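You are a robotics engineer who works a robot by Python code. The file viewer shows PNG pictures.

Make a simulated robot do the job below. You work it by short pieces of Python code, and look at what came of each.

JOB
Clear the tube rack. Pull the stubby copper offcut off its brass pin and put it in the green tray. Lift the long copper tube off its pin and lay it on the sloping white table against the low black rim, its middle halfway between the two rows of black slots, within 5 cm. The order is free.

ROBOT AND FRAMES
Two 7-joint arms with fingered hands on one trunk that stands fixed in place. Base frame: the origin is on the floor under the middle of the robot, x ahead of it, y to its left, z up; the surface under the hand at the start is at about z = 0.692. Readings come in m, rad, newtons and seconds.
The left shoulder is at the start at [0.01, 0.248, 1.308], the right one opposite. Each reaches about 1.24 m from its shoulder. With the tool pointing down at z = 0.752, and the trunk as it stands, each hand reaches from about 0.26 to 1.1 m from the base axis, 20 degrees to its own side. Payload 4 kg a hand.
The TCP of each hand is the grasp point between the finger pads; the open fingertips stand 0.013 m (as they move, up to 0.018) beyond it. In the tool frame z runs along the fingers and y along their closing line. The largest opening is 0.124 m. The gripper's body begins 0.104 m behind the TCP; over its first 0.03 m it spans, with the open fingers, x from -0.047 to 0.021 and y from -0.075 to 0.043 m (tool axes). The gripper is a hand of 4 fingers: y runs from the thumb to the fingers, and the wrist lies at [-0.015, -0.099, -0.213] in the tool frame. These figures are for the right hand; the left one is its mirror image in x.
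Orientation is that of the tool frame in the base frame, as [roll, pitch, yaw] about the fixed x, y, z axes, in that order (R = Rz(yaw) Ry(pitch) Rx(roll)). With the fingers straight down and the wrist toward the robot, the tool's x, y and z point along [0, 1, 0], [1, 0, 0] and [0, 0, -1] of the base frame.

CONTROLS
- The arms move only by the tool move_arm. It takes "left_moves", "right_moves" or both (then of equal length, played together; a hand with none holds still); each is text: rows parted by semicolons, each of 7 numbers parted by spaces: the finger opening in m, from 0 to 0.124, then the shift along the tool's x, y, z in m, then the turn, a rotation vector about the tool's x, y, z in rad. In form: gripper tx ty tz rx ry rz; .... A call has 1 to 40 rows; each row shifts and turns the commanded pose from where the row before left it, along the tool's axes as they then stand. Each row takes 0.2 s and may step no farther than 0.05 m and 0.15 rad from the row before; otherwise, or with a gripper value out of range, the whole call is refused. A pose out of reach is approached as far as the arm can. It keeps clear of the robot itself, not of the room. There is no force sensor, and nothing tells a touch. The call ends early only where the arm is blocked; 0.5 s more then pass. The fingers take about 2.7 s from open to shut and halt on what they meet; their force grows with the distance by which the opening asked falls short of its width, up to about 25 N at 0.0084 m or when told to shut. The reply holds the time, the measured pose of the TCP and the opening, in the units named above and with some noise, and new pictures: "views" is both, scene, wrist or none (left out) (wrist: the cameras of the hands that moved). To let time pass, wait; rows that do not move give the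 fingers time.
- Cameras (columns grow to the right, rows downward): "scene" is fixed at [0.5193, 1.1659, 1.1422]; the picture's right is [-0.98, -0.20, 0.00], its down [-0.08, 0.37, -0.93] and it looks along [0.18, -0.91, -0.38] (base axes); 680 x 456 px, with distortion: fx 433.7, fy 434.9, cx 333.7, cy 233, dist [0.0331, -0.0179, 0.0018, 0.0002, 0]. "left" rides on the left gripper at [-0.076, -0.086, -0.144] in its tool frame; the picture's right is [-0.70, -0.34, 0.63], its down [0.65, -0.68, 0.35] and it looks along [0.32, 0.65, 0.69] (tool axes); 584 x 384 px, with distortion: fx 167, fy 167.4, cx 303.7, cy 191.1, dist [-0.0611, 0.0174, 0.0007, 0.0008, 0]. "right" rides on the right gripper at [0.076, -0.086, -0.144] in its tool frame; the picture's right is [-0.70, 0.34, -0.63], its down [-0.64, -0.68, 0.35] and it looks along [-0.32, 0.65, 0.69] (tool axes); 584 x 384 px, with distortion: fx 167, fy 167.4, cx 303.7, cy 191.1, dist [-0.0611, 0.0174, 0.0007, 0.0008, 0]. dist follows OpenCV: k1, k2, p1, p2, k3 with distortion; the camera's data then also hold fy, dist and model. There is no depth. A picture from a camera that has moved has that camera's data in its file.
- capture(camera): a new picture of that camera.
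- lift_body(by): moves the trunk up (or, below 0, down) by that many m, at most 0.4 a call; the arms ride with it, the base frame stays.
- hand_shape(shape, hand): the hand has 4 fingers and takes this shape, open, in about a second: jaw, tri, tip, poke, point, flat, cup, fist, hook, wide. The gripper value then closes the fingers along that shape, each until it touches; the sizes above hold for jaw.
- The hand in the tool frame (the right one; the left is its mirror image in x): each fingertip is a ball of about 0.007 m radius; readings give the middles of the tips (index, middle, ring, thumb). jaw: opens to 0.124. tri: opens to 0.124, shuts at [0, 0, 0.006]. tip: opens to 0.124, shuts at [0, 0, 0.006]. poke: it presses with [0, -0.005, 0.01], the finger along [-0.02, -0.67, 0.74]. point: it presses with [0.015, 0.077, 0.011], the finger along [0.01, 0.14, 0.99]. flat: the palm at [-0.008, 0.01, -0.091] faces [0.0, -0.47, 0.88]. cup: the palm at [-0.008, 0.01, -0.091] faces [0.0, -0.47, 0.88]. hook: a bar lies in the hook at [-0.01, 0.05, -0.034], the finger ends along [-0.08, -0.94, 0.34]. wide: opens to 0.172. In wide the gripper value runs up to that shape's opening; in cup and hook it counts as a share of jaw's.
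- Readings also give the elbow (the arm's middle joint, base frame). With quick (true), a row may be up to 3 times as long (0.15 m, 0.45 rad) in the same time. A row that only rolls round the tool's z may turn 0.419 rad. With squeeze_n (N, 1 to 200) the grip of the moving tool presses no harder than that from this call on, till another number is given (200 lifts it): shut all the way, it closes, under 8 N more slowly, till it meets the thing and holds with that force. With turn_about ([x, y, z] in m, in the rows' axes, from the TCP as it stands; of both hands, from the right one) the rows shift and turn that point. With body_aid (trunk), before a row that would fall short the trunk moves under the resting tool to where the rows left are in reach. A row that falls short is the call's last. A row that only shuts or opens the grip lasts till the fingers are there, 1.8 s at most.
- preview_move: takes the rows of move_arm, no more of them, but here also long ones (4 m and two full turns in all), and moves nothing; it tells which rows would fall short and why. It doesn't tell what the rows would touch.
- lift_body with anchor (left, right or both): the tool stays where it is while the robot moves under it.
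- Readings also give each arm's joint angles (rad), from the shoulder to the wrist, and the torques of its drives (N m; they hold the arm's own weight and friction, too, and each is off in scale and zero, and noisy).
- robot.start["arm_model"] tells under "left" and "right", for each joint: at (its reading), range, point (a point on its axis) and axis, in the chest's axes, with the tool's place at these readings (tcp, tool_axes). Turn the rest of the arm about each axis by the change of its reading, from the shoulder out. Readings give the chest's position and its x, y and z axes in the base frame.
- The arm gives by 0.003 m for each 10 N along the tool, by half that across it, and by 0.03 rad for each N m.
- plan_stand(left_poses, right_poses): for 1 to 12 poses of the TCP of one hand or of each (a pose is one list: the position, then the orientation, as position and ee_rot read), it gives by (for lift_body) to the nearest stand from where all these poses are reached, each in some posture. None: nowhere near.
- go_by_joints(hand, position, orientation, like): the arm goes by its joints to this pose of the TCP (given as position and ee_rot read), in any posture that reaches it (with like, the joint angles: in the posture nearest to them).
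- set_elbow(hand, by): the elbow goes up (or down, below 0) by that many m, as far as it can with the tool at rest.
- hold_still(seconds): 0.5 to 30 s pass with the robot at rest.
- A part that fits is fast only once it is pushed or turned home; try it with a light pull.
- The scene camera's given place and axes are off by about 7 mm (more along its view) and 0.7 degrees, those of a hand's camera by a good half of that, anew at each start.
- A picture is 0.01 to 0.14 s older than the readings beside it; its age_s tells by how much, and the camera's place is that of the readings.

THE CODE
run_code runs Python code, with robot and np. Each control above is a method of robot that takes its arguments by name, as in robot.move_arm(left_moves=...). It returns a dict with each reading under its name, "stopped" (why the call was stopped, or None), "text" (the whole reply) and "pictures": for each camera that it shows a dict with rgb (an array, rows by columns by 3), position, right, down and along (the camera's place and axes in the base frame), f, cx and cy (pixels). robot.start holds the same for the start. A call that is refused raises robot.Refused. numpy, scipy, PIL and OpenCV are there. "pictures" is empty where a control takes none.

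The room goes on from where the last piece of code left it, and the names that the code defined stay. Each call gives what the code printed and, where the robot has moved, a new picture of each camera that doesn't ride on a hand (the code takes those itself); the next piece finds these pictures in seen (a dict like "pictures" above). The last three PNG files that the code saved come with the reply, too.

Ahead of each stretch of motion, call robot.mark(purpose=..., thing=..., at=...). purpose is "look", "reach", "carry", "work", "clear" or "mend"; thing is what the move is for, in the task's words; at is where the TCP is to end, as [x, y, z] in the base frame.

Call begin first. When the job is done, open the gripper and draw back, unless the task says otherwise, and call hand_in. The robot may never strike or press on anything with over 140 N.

Request:
begin()

```text
The code runs in /workdir/runs/start0.
t: 0.0
left_position: [0.586, 0.6751, 1.0837]
left_ee_rot: [-3.139, 0.001, 1.572]
left_gripper_width: 0.1235
left_shape: jaw
left_fingertips: [[-0.0079, 0.0689, 0.0038], [0.0091, 0.0688, 0.0049], [0.0255, 0.0701, -0.0005], [-0.0003, -0.0691, 0.0005]]
left_joint angles: [0.14, 0.991, 0.37, 1.892, 1.028, -1.539, 0.075]
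left_joint torques: [19.47, 45.04, 9.69, 6.48, -0.36, 0.92, 0.37]
left_elbow: [0.0789, 0.6927, 1.0425]
right_position: [0.6296, 0.0613, 1.0444]
right_ee_rot: [-3.139, 0.001, 1.571]
right_gripper_width: 0.1238
right_shape: jaw
right_fingertips: [[0.0085, 0.0692, 0.0055], [-0.0087, 0.0687, 0.0044], [-0.0264, 0.0702, -0.0001], [-0.0004, -0.0692, 0.0008]]
right_joint angles: [0.62, -0.023, -0.62, 2.021, -0.037, -2.011, 0.606]
right_joint torques: [28.82, -11.59, 6.45, 13.6, -0.08, 0.31, 0.58]
right_elbow: [0.3372, -0.2149, 0.9028]
trunk travel left (down, up): [-0.463, 0.015]
chest position: [-0.0254, 0.0057, 1.3062]
chest axes: [[1.0, 0.0004, -0.0042], [-0.0004, 1.0, -0.0045], [0.0042, 0.0045, 1.0]]
at 0 s; pictures: scene
```

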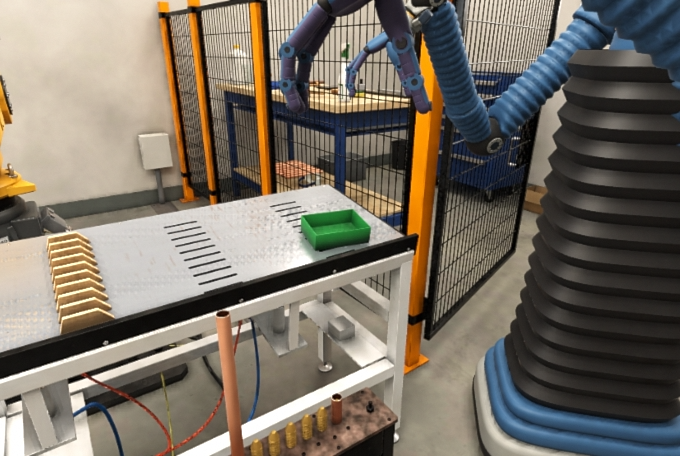

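```python
import numpy as np, cv2
from PIL import Image
print(robot.start.keys())
print(robot.start['arm_model'])
P={}
for c in ['scene','left','right']:
    r=robot.capture(camera=c)
    p=r['pictures'][c]; P[c]=p
    print(c,{k:v for k,v in p.items() if k!='rgb'})
    im=Image.fromarray(p['rgb']); im=im.resize((im.width*2,im.height*2),Image.LANCZOS); im.save(f'{c}0.png')
print(r['text'])
```

```text
dict_keys(['stopped', 'text', 't', 'left_position', 'left_ee_rot', 'left_gripper_width', 'left_shape', 'left_fingertips', 'left_joint angles', 'left_joint torques', 'left_elbow', 'right_position', 'right_ee_rot', 'right_gripper_width', 'right_shape', 'right_fingertips', 'right_joint angles', 'right_joint torques', 'right_elbow', 'trunk travel left (down, up)', 'chest position', 'chest axes', 'pictures', 'arm_model'])
{'left': {'at': [0.13928, 0.99135, 0.36966, 1.89141, 1.02782, -1.54025, 0.07435], 'range': [[-1.15192, 2.96706], [-0.40143, 2.56563], [-2.56563, 2.56563], [0.03491, 2.51327], [-2.86234, 2.86234], [-2.00713, 2.00713], [-3.00197, 3.00197]], 'point': [[0.0358, 0.1568, 0.0028], [0.0358, 0.2421, 0.0032], [0.0479, 0.373, -0.0808], [0.1083, 0.6857, -0.2609], [0.2457, 0.705, -0.1855], [0.5104, 0.6794, 0.0038], [0.5437, 0.6797, -0.0399]], 'axis': [[0.0, -1.0, -0.0045], [0.9899, -0.0006, 0.142], [-0.0777, -0.8392, 0.5382], [0.4683, -0.5073, -0.7234], [-0.8108, 0.0785, -0.58], [-0.0585, -0.9969, -0.0531], [-0.6069, -0.0067, 0.7948]], 'slides': [False, False, False, False, False, False, False], 'tcp': [0.6108, 0.6661, -0.2089], 'tool_axes': [[-0.0005, 1.0, 0.008], [1.0, 0.0005, 0.0064], [0.0064, 0.008, -0.9999]]}, 'right': {'at': [0.61924, -0.02269, -0.61959, 2.02179, -0.037, -2.00975, 0.60545], 'range': [[-1.15192, 2.96706], [-0.40143, 2.56563], [-2.56563, 2.56563], [0.03491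, 2.51327], [-2.86234, 2.86234], [-2.00713, 2.00713], [-3.00197, 3.00197]], 'point': [[0.0358, -0.1687, 0.0013], [0.0358, -0.254, 0.0009], [0.1267, -0.2499, -0.1258], [0.3627, -0.2191, -0.4036], [0.4437, -0.1309, -0.3007], [0.5528, 0.0353, -0.0418], [0.5862, 0.0356, -0.0856]], 'axis': [[0.0, -1.0, -0.0045], [-0.8125, 0.0026, -0.583], [0.5828, 0.0264, -0.8122], [0.4826, -0.8153, 0.3199], [0.3343, 0.509, 0.7932], [0.4524, -0.825, 0.3388], [0.6063, 0.0059, -0.7952]], 'slides': [False, False, False, False, False, False, False], 'tcp': [0.6531, 0.0519, -0.2544], 'tool_axes': [[0.0002, 1.0, 0.0076], [1.0, -0.0003, 0.0056], [0.0056, 0.0076, -1.0]]}}
scene {'position': array([0.5193, 1.1659, 1.1422]), 'right': array([-0.98 , -0.199,  0.   ]), 'down': array([-0.0753,  0.3707, -0.9257]), 'along': array([ 0.1842, -0.9072, -0.3783]), 'f': 433.7, 'cx': 333.7, 'cy': 233.0, 'fy': 434.9, 'dist': array([ 0.0331, -0.0179,  0.0018,  0.0002,  0.    ]), 'model': 'radial', 'age_s': 0.107}
left {'position': array([0.5031, 0.5995, 1.2276]), 'right': array([-0.3372, -0.6972, -0.6326]), 'down': array([-0.6836,  0.6434, -0.3445]), 'along': array([ 0.6472,  0.3163, -0.6936]), 'f': 167.0, 'cx': 303.7, 'cy': 191.1, 'fy': 167.4, 'dist': array([-0.0611,  0.0174,  0.0007,  0.0008,  0.    ]), 'model': 'radial', 'age_s': 0.05}
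right {'position': array([0.5437, 0.1381, 1.1898]), 'right': array([ 0.3375, -0.6958,  0.634 ]), 'down': array([-0.6821, -0.645 , -0.3446]), 'along': array([ 0.6487, -0.3162, -0.6923]), 'f': 167.0, 'cx': 303.7, 'cy': 191.1, 'fy': 167.4, 'dist': array([-0.0611,  0.0174,  0.0007,  0.0008,  0.    ]), 'model': 'radial', 'age_s': 0.022}
taken
at 0 s; pictures: scene0.png, left0.png, right0.png
```

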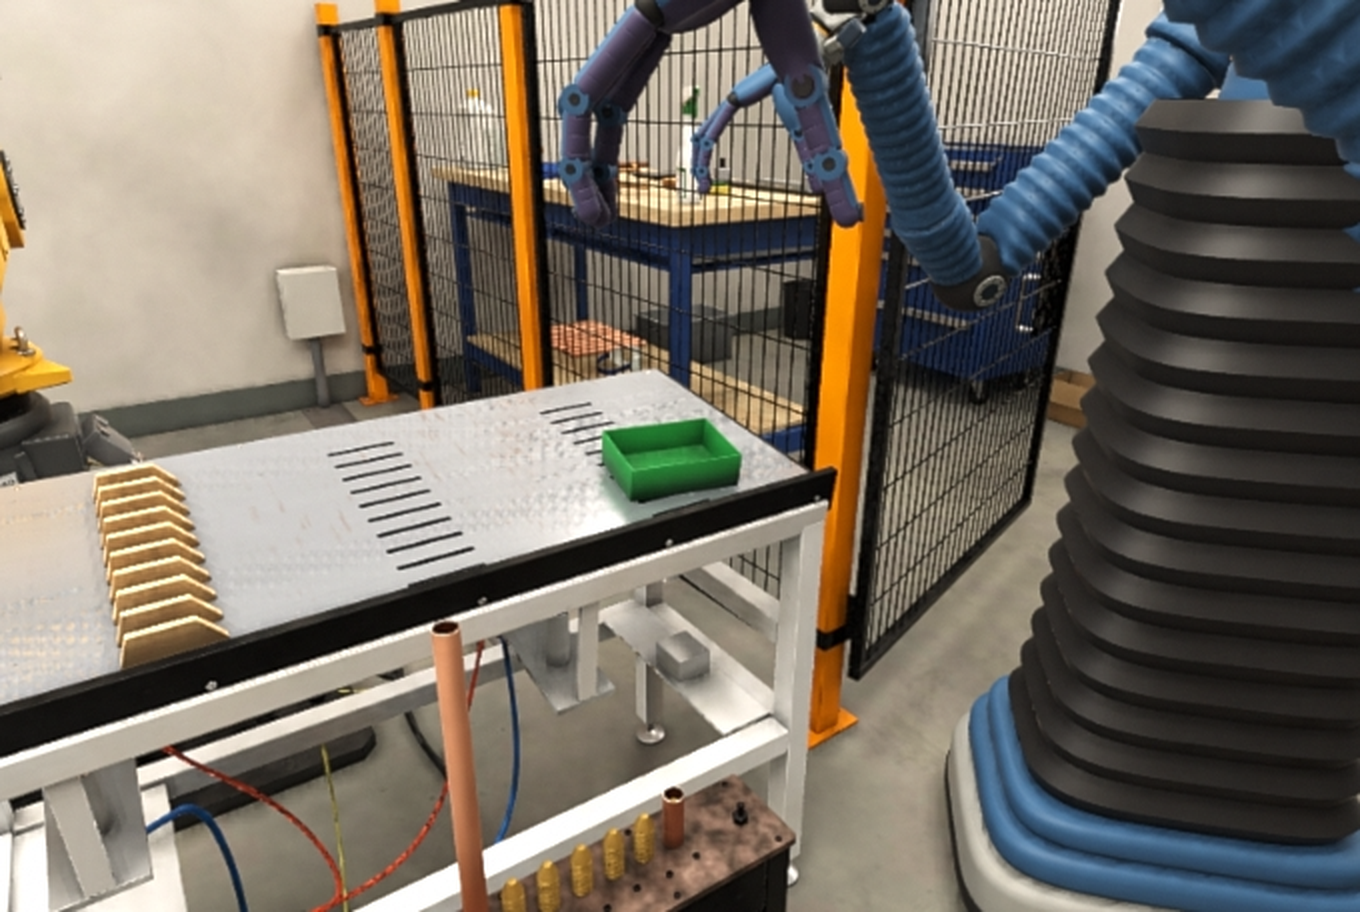

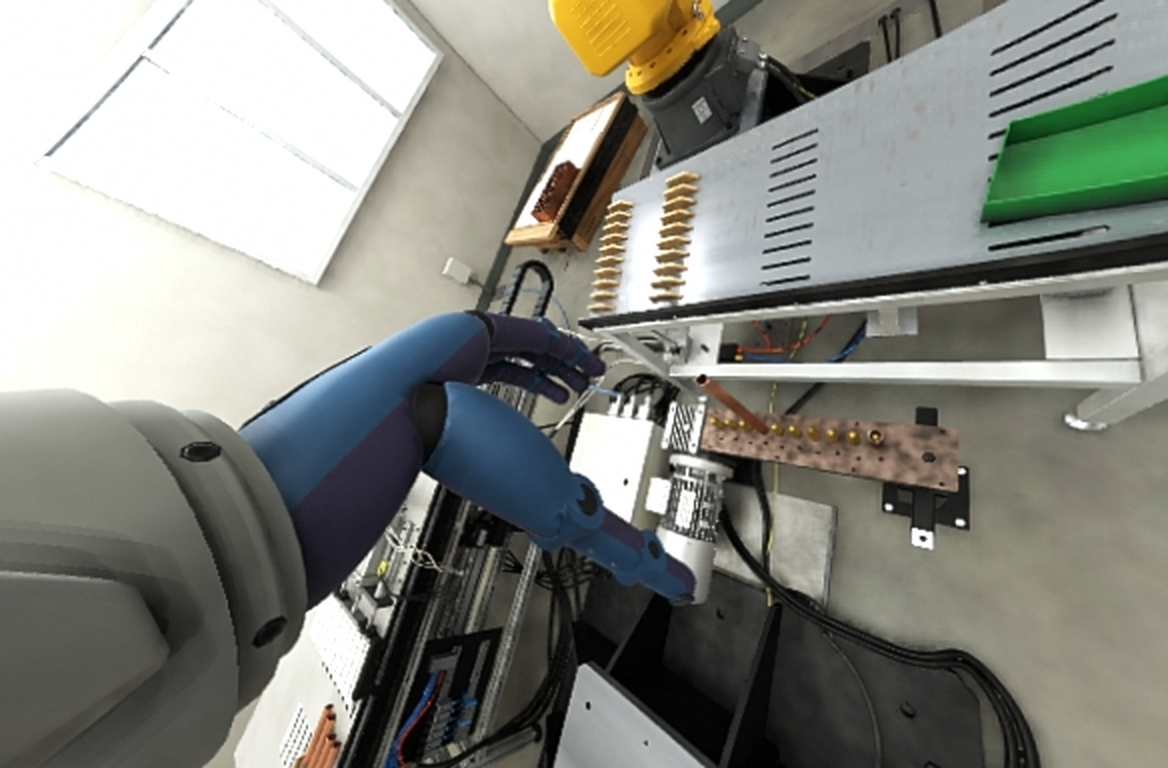

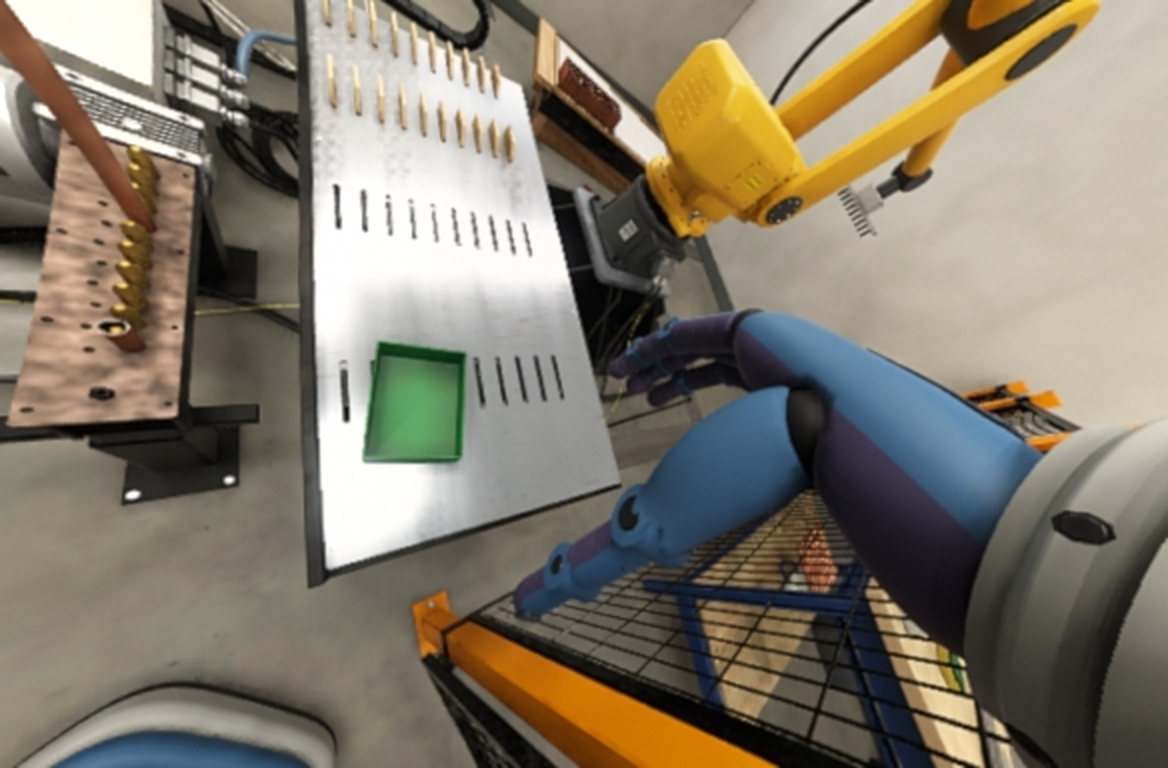

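```python
from PIL import ImageDraw
from scipy.spatial.transform import Rotation as Rot
def KD(p):
    return np.array([[p['f'],0,p['cx']],[0,p.get('fy',p['f']),p['cy']],[0,0,1]]),np.array(p['dist'],float)
def Rc(p):
    M=np.array([p['right'],p['down'],p['along']]).T
    u,s,v=np.linalg.svd(M); return u@v
def ray(p,uv):
    K,D=KD(p)
    n=cv2.undistortPointsIter(np.array([[uv]],float),K,D,None,None,(3,100,1e-10))[0,0]
    d=Rc(p)@np.array([n[0],n[1],1]); return np.array(p['position']),d/np.linalg.norm(d)
def proj(p,X):
    K,D=KD(p); X=np.atleast_2d(np.array(X,float))
    Xc=(X-p['position'])@Rc(p)
    return cv2.projectPoints(Xc,np.zeros(3),np.zeros(3),K,D)[0][:,0]
def tri(obs):
    A=np.zeros((3,3));b=np.zeros(3);rs=[]
    for p,uv in obs:
        o,d=ray(p,uv);M=np.eye(3)-np.outer(d,d);A+=M;b+=M@o;rs.append((o,M))
    X=np.linalg.solve(A,b)
    return X,[round(float(np.linalg.norm(M@(X-o))),4) for o,M in rs]
def onz(p,uv,z):
    o,d=ray(p,uv);return o+d*(z-o[2])/d[2]
def crop(p,box,s,name,pts=None,step=10):
    x0,y0,x1,y1=box
    im=Image.fromarray(p['rgb']).crop(box).resize(((x1-x0)*s,(y1-y0)*s),Image.BICUBIC)
    d=ImageDraw.Draw(im)
    for x in range((x0//step+1)*step,x1,step):
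        X=(x-x0+.5)*s; d.line([X,0,X,8],fill='red'); d.text((X+2,8),str(x),fill='red')
    for y in range((y0//step+1)*step,y1,step):
        Y=(y-y0+.5)*s; d.line([0,Y,8,Y],fill='red'); d.text((10,Y-5),str(y),fill='red')
    if pts is not None:
        for u,v in pts:
            X=(u-x0+.5)*s;Y=(v-y0+.5)*s
            d.line([X-5,Y,X+5,Y],fill='cyan');d.line([X,Y-5,X,Y+5],fill='cyan')
    im.save(name)
np.set_printoptions(precision=4,suppress=True)
crop(P['scene'],(200,296,420,456),6,'a.png')
crop(P['left'],(335,170,495,270),8,'b.png')
crop(P['right'],(0,0,140,230),6,'c.png')
```

```text
at 0 s; pictures: a.png, b.png, c.png
```

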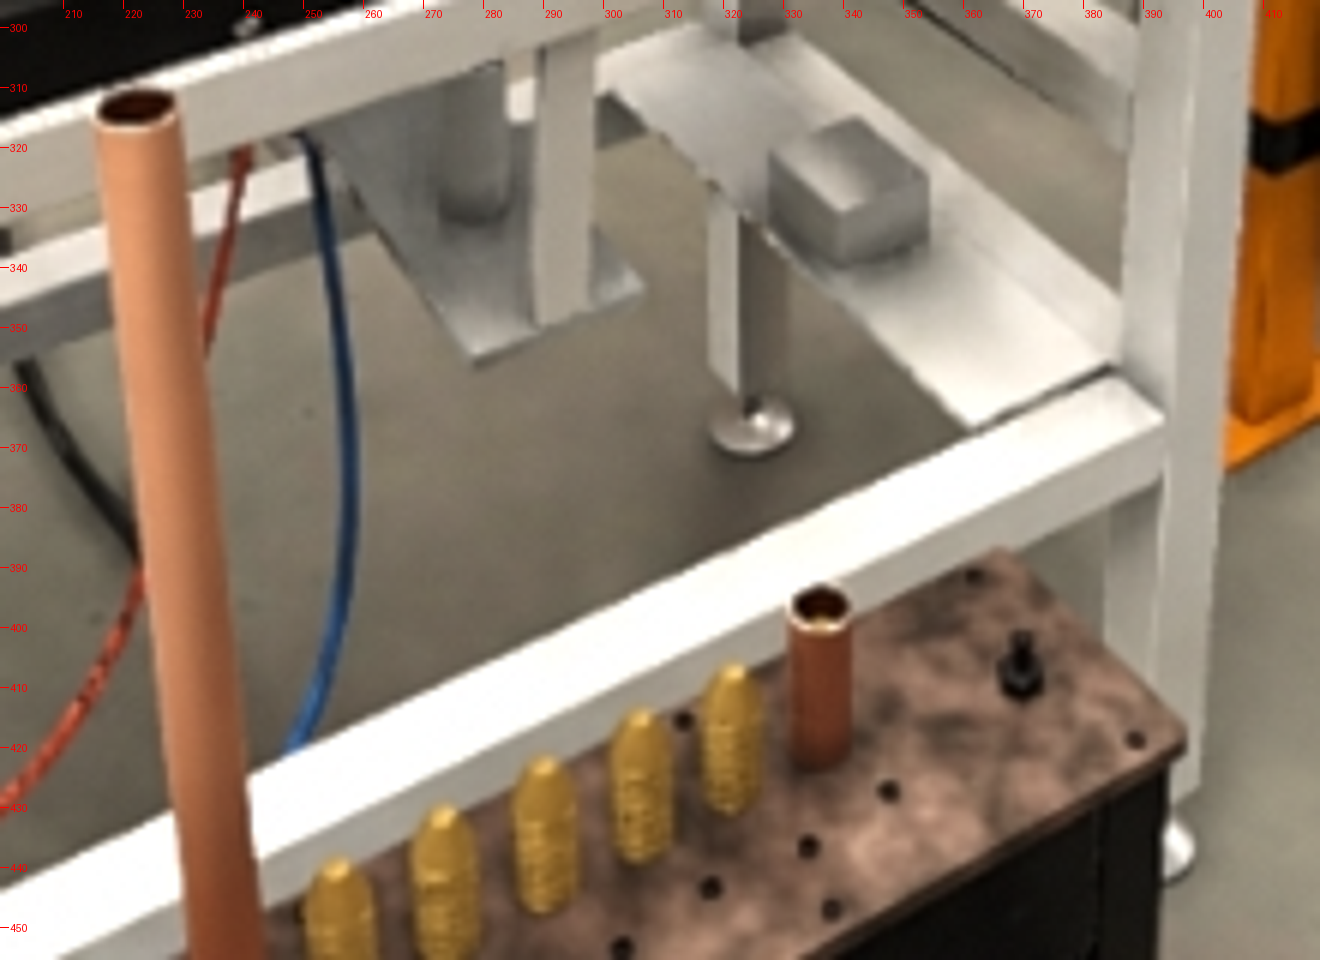

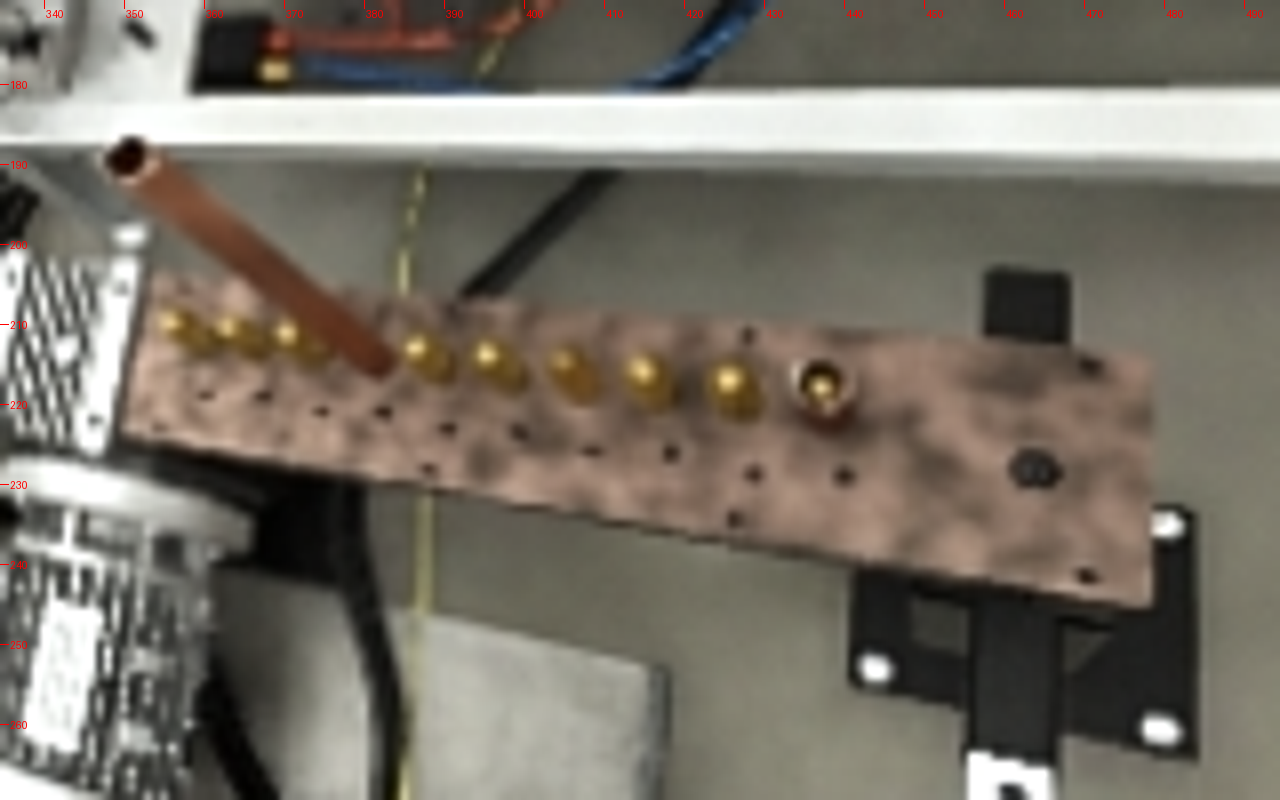

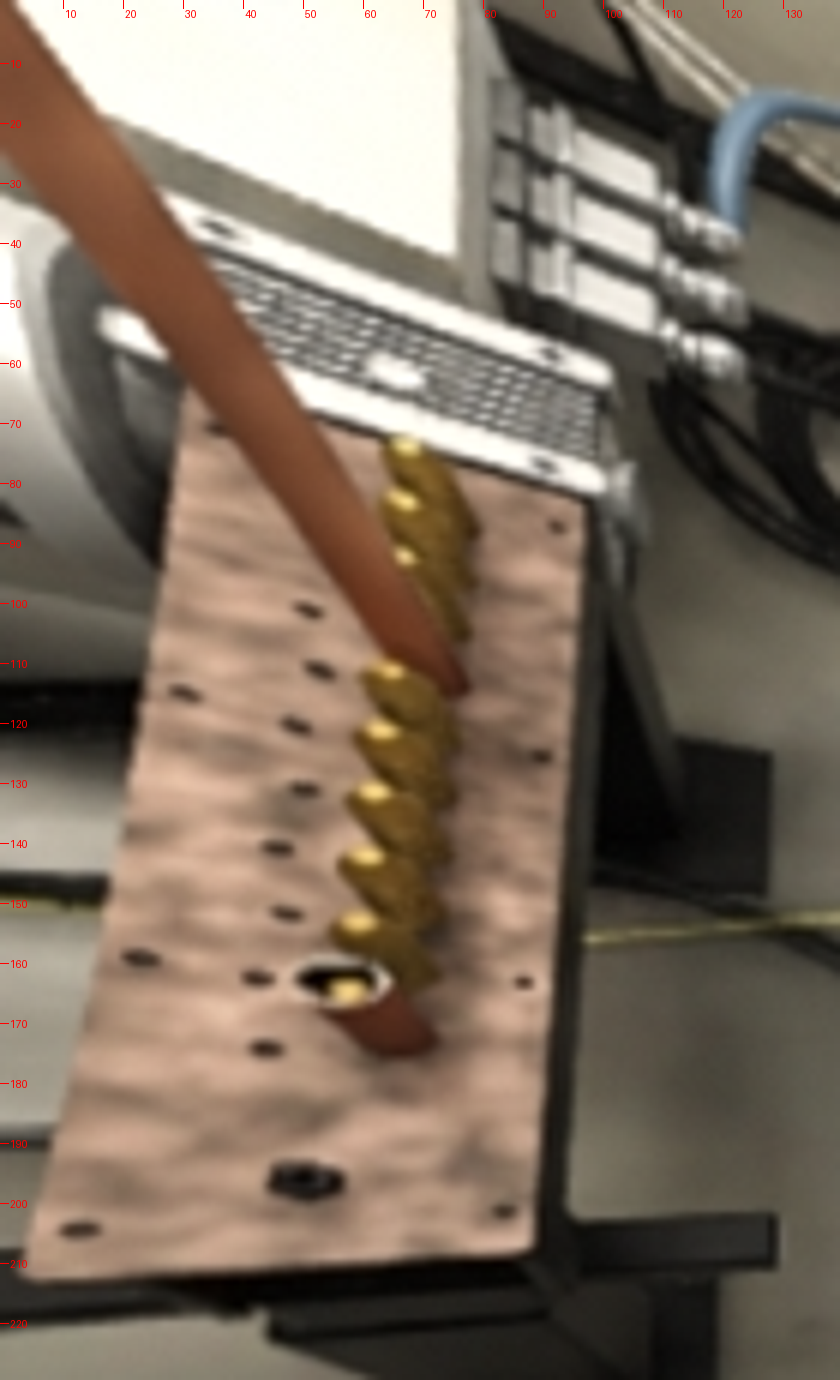

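```python
crop(P['scene'],(150,170,430,320),5,'a.png')
crop(P['left'],(360,0,584,170),6,'b.png')
crop(P['right'],(140,80,330,300),6,'c.png')
```

```text
at 0 s; pictures: a.png, b.png, c.png
```

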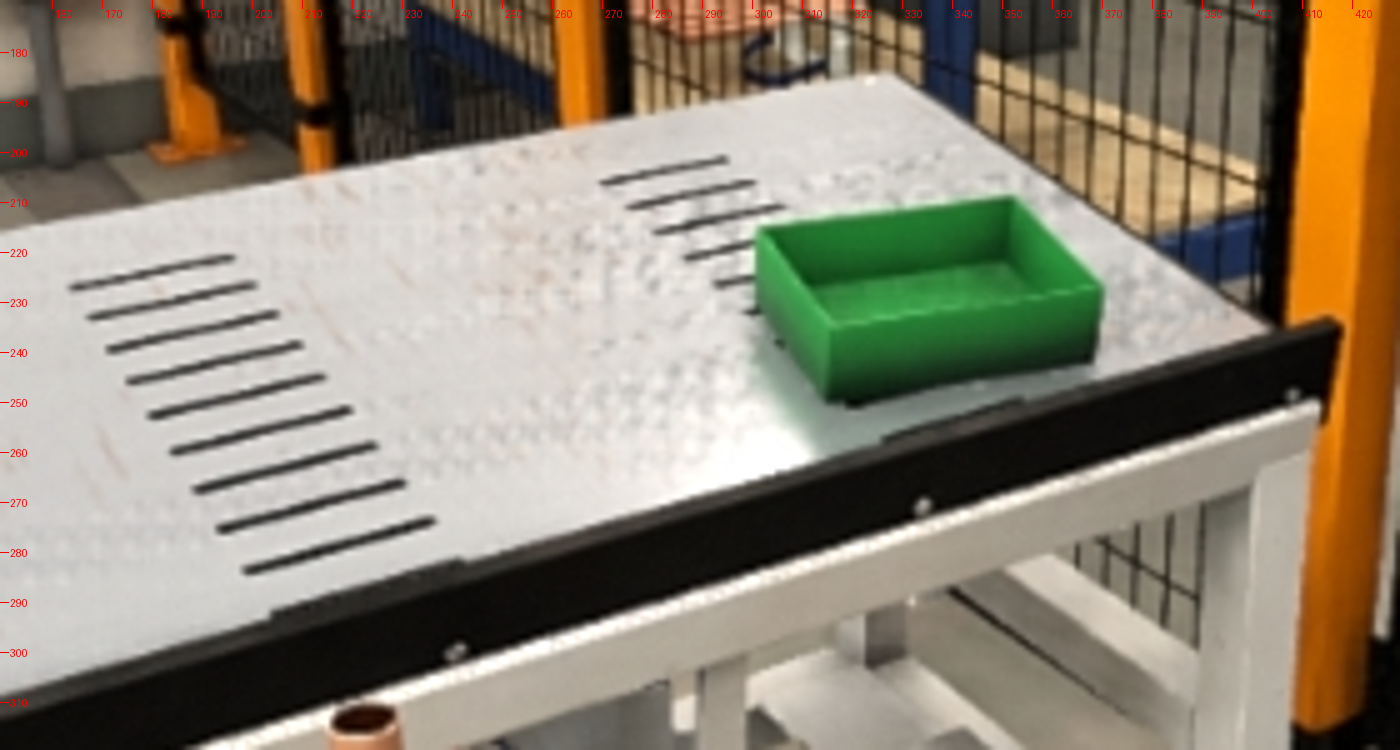

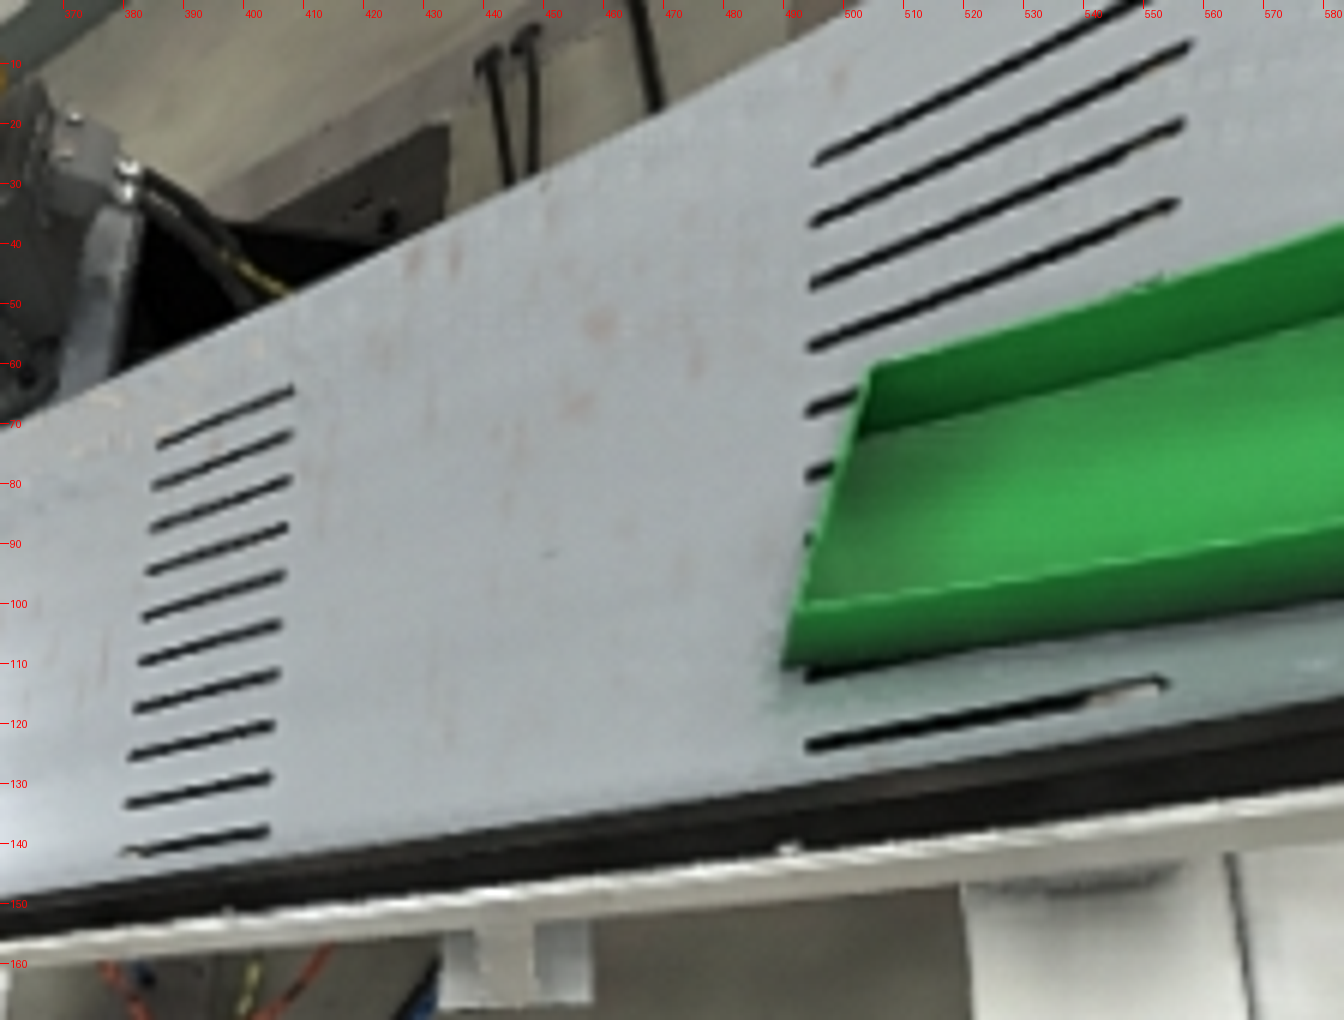

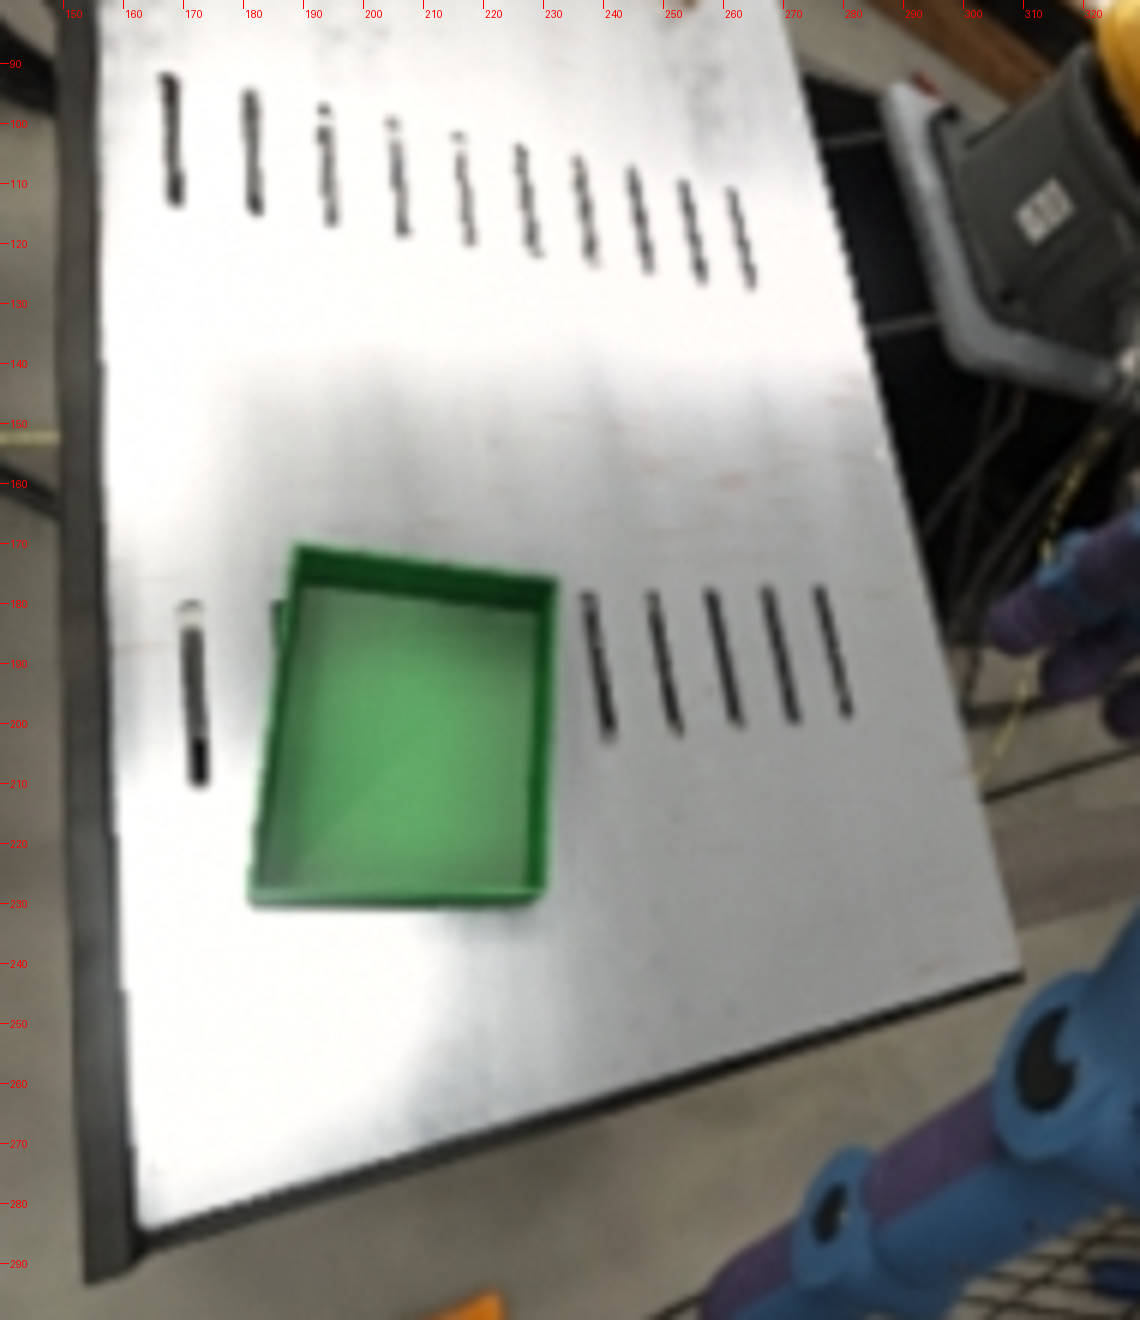

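```python
def cp(x0,y0,s): return lambda X,Y:(x0+X/s-.5,y0+Y/s-.5)
S1=cp(200,296,6);L1=cp(335,170,8);R1=cp(0,0,6)
S2=cp(150,170,5);L2=cp(360,0,6);R2=cp(140,80,6)
OB={
'stub_top':{'scene':S1(821,607),'left':L1(822,386),'right':R1(342,981)},
'long_top':{'scene':S1(138,107),'left':L1(127,157)},
'hole_a':{'scene':S1(973,576),'left':L1(1090,366),'right':R1(504,1212)},
'hole_b':{'scene':S1(1136,740),'left':L1(1087,575),'right':R1(79,1230)},
'hole_c':{'scene':S1(889,791),'left':L1(844,475),'right':R1(266,1048)},
'hole_d':{'scene':S1(809,847),'left':L1(754,474),'right':R1(258,978)},
'hole_e':{'scene':S1(832,910),'left':L1(735,518),'right':R1(141,958)},
'hole_f':{'scene':S1(711,888),'left':L1(671,454),'right':R1(288,913)},
'hole_g':{'scene':S1(683,721),'left':L1(748,334),'right':R1(524,982)},
'hole_h':{'scene':S1(622,947),'left':L1(593,451),'right':R1(278,849)},
'pin2':{'scene':S1(734,667),'left':L1(728,379),'right':R1(356,921)},
'pin6':{'scene':S1(338,862),'left':L1(414,348),'right':R1(388,669)},
'A0far':{'left':L2(122,851),'right':R2(169,73)},
'A0near':{'left':L2(269,831),'right':R2(176,208)},
'A1far':{'scene':S2(244,571),'left':L2(125,805),'right':R2(250,90)},
'A1near':{'scene':S2(435,520),'left':L2(271,777),'right':R2(256,215)},
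'A5far':{'scene':S2(148,416),'left':L2(142,618),'right':R2(520,143)},
'A5near':{'scene':S2(326,377),'left':L2(285,574),'right':R2(537,257)},
'A9far':{'scene':S2(70,288),'left':L2(157,446),'right':R2(731,187)},
'A9near':{'scene':S2(235,257),'left':L2(294,389),'right':R2(752,290)},
'B0far':{'left':L2(806,747),'right':R2(190,602)},
'B0near':{'left':L2(1167,682),'right':R2(200,787)},
'B9far':{'scene':S2(601,183),'left':L2(815,163),'right':R2(819,586)},
'B9near':{'scene':S2(728,159),'right':R2(848,719)},
'B8far':{'scene':S2(627,207),'left':L2(811,225),'right':R2(767,587)},
'B8near':{'scene':S2(756,182),'left':L2(1191,44),'right':R2(795,724)},
'B6far':{'scene':S2(685,258),'left':L2(809,349),'right':R2(651,591)},
'trayFL':{'scene':S2(831,327),'left':L2(795,610),'right':R2(296,545)},
'trayFR':{'scene':S2(757,229),'left':L2(872,367),'right':R2(558,579)},
'trayNL':{'scene':S2(1102,287),'right':R2(249,893)},
'trayNR':{'scene':S2(1014,197),'right':R2(545,893)},
'tabNR':{'scene':S2(884,72),'right':R2(1022,970)},
}
for k,o in OB.items():
    print(k,*tri([(P[c],uv) for c,uv in o.items()]))
from scipy.optimize import least_squares
def adj(p,v):
    q=dict(p);R=Rot.from_rotvec(v[3:]).as_matrix()@Rc(p)
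    q['position']=p['position']+v[:3];q['right'],q['down'],q['along']=R.T;return q
cams=['scene','left','right'];keys=list(OB)
X0=np.array([tri([(P[c],uv) for c,uv in OB[k].items()])[0] for k in keys])
def res(x):
    Q={c:adj(P[c],x[6*i:6*i+6]) for i,c in enumerate(cams)}
    X=x[18:].reshape(-1,3);r=[]
    for i,k in enumerate(keys):
        for c,uv in OB[k].items(): r+=list((proj(Q[c],X[i])[0]-uv)/0.5)
    for i,c in enumerate(cams):
        f=1 if c=='scene' else .55
        r+=list(x[6*i:6*i+3]/(.005*f))+list(x[6*i+3:6*i+6]/(np.radians(.5)*f))
    return np.array(r)
s=least_squares(res,np.r_[np.zeros(18),X0.ravel()],loss='soft_l1')
print(s.x[:18].reshape(3,6),np.sqrt(np.mean(s.fun**2)))
Q={c:adj(P[c],s.x[6*i:6*i+6]) for i,c in enumerate(cams)}
XX=dict(zip(keys,s.x[18:].reshape(-1,3)))
for k in keys: print(k,XX[k],tri([(Q[c],uv) for c,uv in OB[k].items()])[1])
```

```text
stub_top [0.6465 0.5082 0.5185] [0.0037, 0.0054, 0.0038]
long_top [0.7896 0.6571 0.7874] [0.0015, 0.0015]
hole_a [0.6069 0.4216 0.4616] [0.0038, 0.0056, 0.0044]
hole_b [0.5435 0.4849 0.4617] [0.0027, 0.0047, 0.0039]
hole_c [0.6208 0.5233 0.4622] [0.0029, 0.0044, 0.0038]
hole_d [0.6418 0.5507 0.4622] [0.0032, 0.0045, 0.0036]
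hole_e [0.6302 0.5712 0.4614] [0.0027, 0.0036, 0.0033]
hole_f [0.6689 0.572  0.4621] [0.0031, 0.0044, 0.0033]
hole_g [0.6939 0.508  0.4617] [0.0033, 0.0047, 0.0038]
hole_h [0.6899 0.5985 0.4622] [0.0035, 0.0042, 0.0035]
pin2 [0.6705 0.5324 0.5118] [0.0037, 0.0055, 0.0042]
pin6 [0.7673 0.6293 0.5117] [0.0039, 0.0057, 0.004]
A0far [0.9317 0.4758 0.6858] [0.0001, 0.0001]
A0near [0.8751 0.4173 0.6808] [0.0001, 0.0001]
A1far [0.9484 0.4498 0.7016] [0.0062, 0.0077, 0.0049]
A1near [0.8902 0.3923 0.7021] [0.0057, 0.0074, 0.0047]
A5far [1.0426 0.3558 0.7193] [0.0073, 0.0091, 0.0051]
A5near [0.9846 0.2971 0.7187] [0.0068, 0.0087, 0.0049]
A9far [1.1357 0.262  0.7372] [0.0084, 0.0101, 0.0055]
A9near [1.0777 0.2041 0.7368] [0.0082, 0.0096, 0.0059]
B0far [0.7246 0.2675 0.6802] [0.0015, 0.0015]
B0near [0.6654 0.2082 0.6804] [0.0024, 0.0024]
B9far [0.9297 0.0569 0.7378] [0.0087, 0.0106, 0.0063]
B9near [ 0.8689 -0.0043  0.7428] [0.0047, 0.0047]
B8far [0.9068 0.0802 0.7332] [0.0085, 0.0105, 0.0062]
B8near [0.8486 0.0228 0.7336] [0.0077, 0.0101, 0.0063]
B6far [0.8594 0.1267 0.7242] [0.008, 0.0101, 0.0059]
trayFL [0.7491 0.2489 0.7438] [0.0071, 0.009, 0.0059]
trayFR [0.8085 0.163  0.7576] [0.0076, 0.0094, 0.0056]
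trayNL [0.6292 0.161  0.7467] [0.0021, 0.0021]
trayNR [0.6869 0.0765 0.7609] [0.0028, 0.0028]
tabNR [ 0.8086 -0.1661  0.7537] [0.0064, 0.0064]
[[ 0.0017  0.0022 -0.0003  0.0103  0.0063  0.0001]
 [-0.0027 -0.0023  0.0037 -0.0018 -0.0005 -0.0056]
 [ 0.0017  0.0013 -0.0033 -0.005  -0.0011  0.0026]] 0.34842778606847935
stub_top [0.6475 0.5064 0.5052] [0.0003, 0.0009, 0.0007]
long_top [0.7953 0.6542 0.7747] [0.0005, 0.0005]
hole_a [0.607  0.4191 0.447 ] [0.0004, 0.0004, 0.0002]
hole_b [0.5424 0.4836 0.4472] [0.0004, 0.0007, 0.0003]
hole_c [0.6209 0.5225 0.4478] [0.0004, 0.0008, 0.0005]
hole_d [0.6425 0.55   0.4478] [0.0001, 0.0002, 0.0002]
hole_e [0.6306 0.5712 0.4471] [0.0005, 0.001, 0.0006]
hole_f [0.67   0.5715 0.4476] [0.0002, 0.0003, 0.0003]
hole_g [0.6952 0.507  0.4472] [0.0005, 0.0008, 0.0005]
hole_h [0.6915 0.5985 0.448 ] [0.0005, 0.0003, 0.0004]
pin2 [0.6716 0.531  0.4985] [0.0004, 0.0007, 0.0005]
pin6 [0.7702 0.6286 0.4983] [0.0007, 0.0012, 0.0008]
A0far [0.9275 0.4703 0.6896] [0.0007, 0.0007]
A0near [0.8711 0.4122 0.6853] [0.0003, 0.0003]
A1far [0.9525 0.4474 0.6924] [0.0005, 0.0006, 0.0004]
A1near [0.8935 0.3894 0.6926] [0.0005, 0.0003, 0.0002]
A5far [1.0472 0.3527 0.7103] [0.0001, 0.0008, 0.0007]
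A5near [0.9886 0.2934 0.7094] [0.0007, 0.0002, 0.0009]
A9far [1.141  0.2582 0.7283] [0.0002, 0.0006, 0.0008]
A9near [1.0825 0.1996 0.7276] [0.0005, 0.0005, 0.0001]
B0far [0.7213 0.2639 0.6865] [0.0002, 0.0002]
B0near [0.6625 0.2055 0.6873] [0.0001, 0.0001]
B9far [0.9336 0.0504 0.7279] [0.0001, 0.0005, 0.0004]
B9near [ 0.8752 -0.0081  0.7272] [0.0, 0.0]
B8far [0.9104 0.0741 0.7233] [0.0002, 0.0006, 0.0004]
B8near [0.8517 0.0152 0.7234] [0.0006, 0.0007, 0.0002]
B6far [0.8624 0.1213 0.7144] [0.0002, 0.0006, 0.0004]
trayFL [0.7509 0.2452 0.7349] [0.0007, 0.001, 0.0008]
trayFR [0.8107 0.1582 0.7488] [0.0002, 0.0003, 0.0001]
trayNL [0.6312 0.1607 0.733 ] [0.0001, 0.0001]
trayNR [0.6903 0.0742 0.7461] [0.0, 0.0]
tabNR [ 0.8162 -0.177   0.735 ] [0.0015, 0.0015]
at 0 s; pictures: none, as the robot has not moved
```

```python
A=np.array([1,1,0])/2**.5;B=np.array([1,-1,0])/2**.5;Z=np.array([0,0,1.])
def ab(X): X=np.array(X);return np.array([X@A,X@B,X[2]])
def W(a,b,z): return a*A+b*B+z*Z
for k in keys: print(k,ab(XX[k]))
def virt(p,look,up,f,size,name):
    w,h=size
    zc=np.array(look,float)-p['position'];zc/=np.linalg.norm(zc)
    xc=np.cross(zc,up);xc/=np.linalg.norm(xc);yc=np.cross(zc,xc)
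    u,v=np.meshgrid(np.arange(w)-w/2,np.arange(h)-h/2)
    d=u[...,None]/f*xc+v[...,None]/f*yc+zc
    dc=d@Rc(p);K,D=KD(p)
    x=dc[...,0]/dc[...,2];y=dc[...,1]/dc[...,2];r2=x*x+y*y
    k=1+D[0]*r2+D[1]*r2*r2
    xd=x*k+2*D[2]*x*y+D[3]*(r2+2*x*x);yd=y*k+D[2]*(r2+2*y*y)+2*D[3]*x*y
    mx=(K[0,0]*xd+K[0,2]);my=(K[1,1]*yd+K[1,2]);mx[dc[...,2]<.05]=-9
    im=cv2.remap(p['rgb'],mx.astype('f4'),my.astype('f4'),cv2.INTER_CUBIC)
    Image.fromarray(im).save(name)
virt(Q['left'],Q['left']['position']-Z,np.array([1.,0,0]),500,(1300,1200),'a.png')
crop(P['left'],(150,170,400,384),5,'b.png')
crop(P['scene'],(0,220,260,400),5,'c.png')
```

```text
stub_top [0.8159 0.0998 0.5052]
long_top [1.0249 0.0997 0.7747]
hole_a [0.7256 0.1328 0.447 ]
hole_b [0.7255 0.0416 0.4472]
hole_c [0.8085 0.0695 0.4478]
hole_d [0.8432 0.0654 0.4478]
hole_e [0.8498 0.042  0.4471]
hole_f [0.8779 0.0697 0.4476]
hole_g [0.8501 0.1331 0.4472]
hole_h [0.9122 0.0657 0.448 ]
pin2 [0.8504 0.0994 0.4985]
pin6 [0.9891 0.1001 0.4983]
A0far [0.9884 0.3233 0.6896]
A0near [0.9074 0.3245 0.6853]
A1far [0.9899 0.3572 0.6924]
A1near [0.9072 0.3565 0.6926]
A5far [0.9899 0.4911 0.7103]
A5near [0.9065 0.4916 0.7094]
A9far [0.9893 0.6242 0.7283]
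A9near [0.9066 0.6243 0.7276]
B0far [0.6966 0.3234 0.6865]
B0near [0.6138 0.3231 0.6873]
B9far [0.6958 0.6245 0.7279]
B9near [0.6131 0.6246 0.7272]
B8far [0.6961 0.5913 0.7233]
B8near [0.613  0.5915 0.7234]
B6far [0.6955 0.524  0.7144]
trayFL [0.7043 0.3576 0.7349]
trayFR [0.6851 0.4614 0.7488]
trayNL [0.5599 0.3327 0.733 ]
trayNR [0.5405 0.4356 0.7461]
tabNR [0.452  0.7023 0.735 ]
at 0 s; pictures: a.png, b.png, c.png
```

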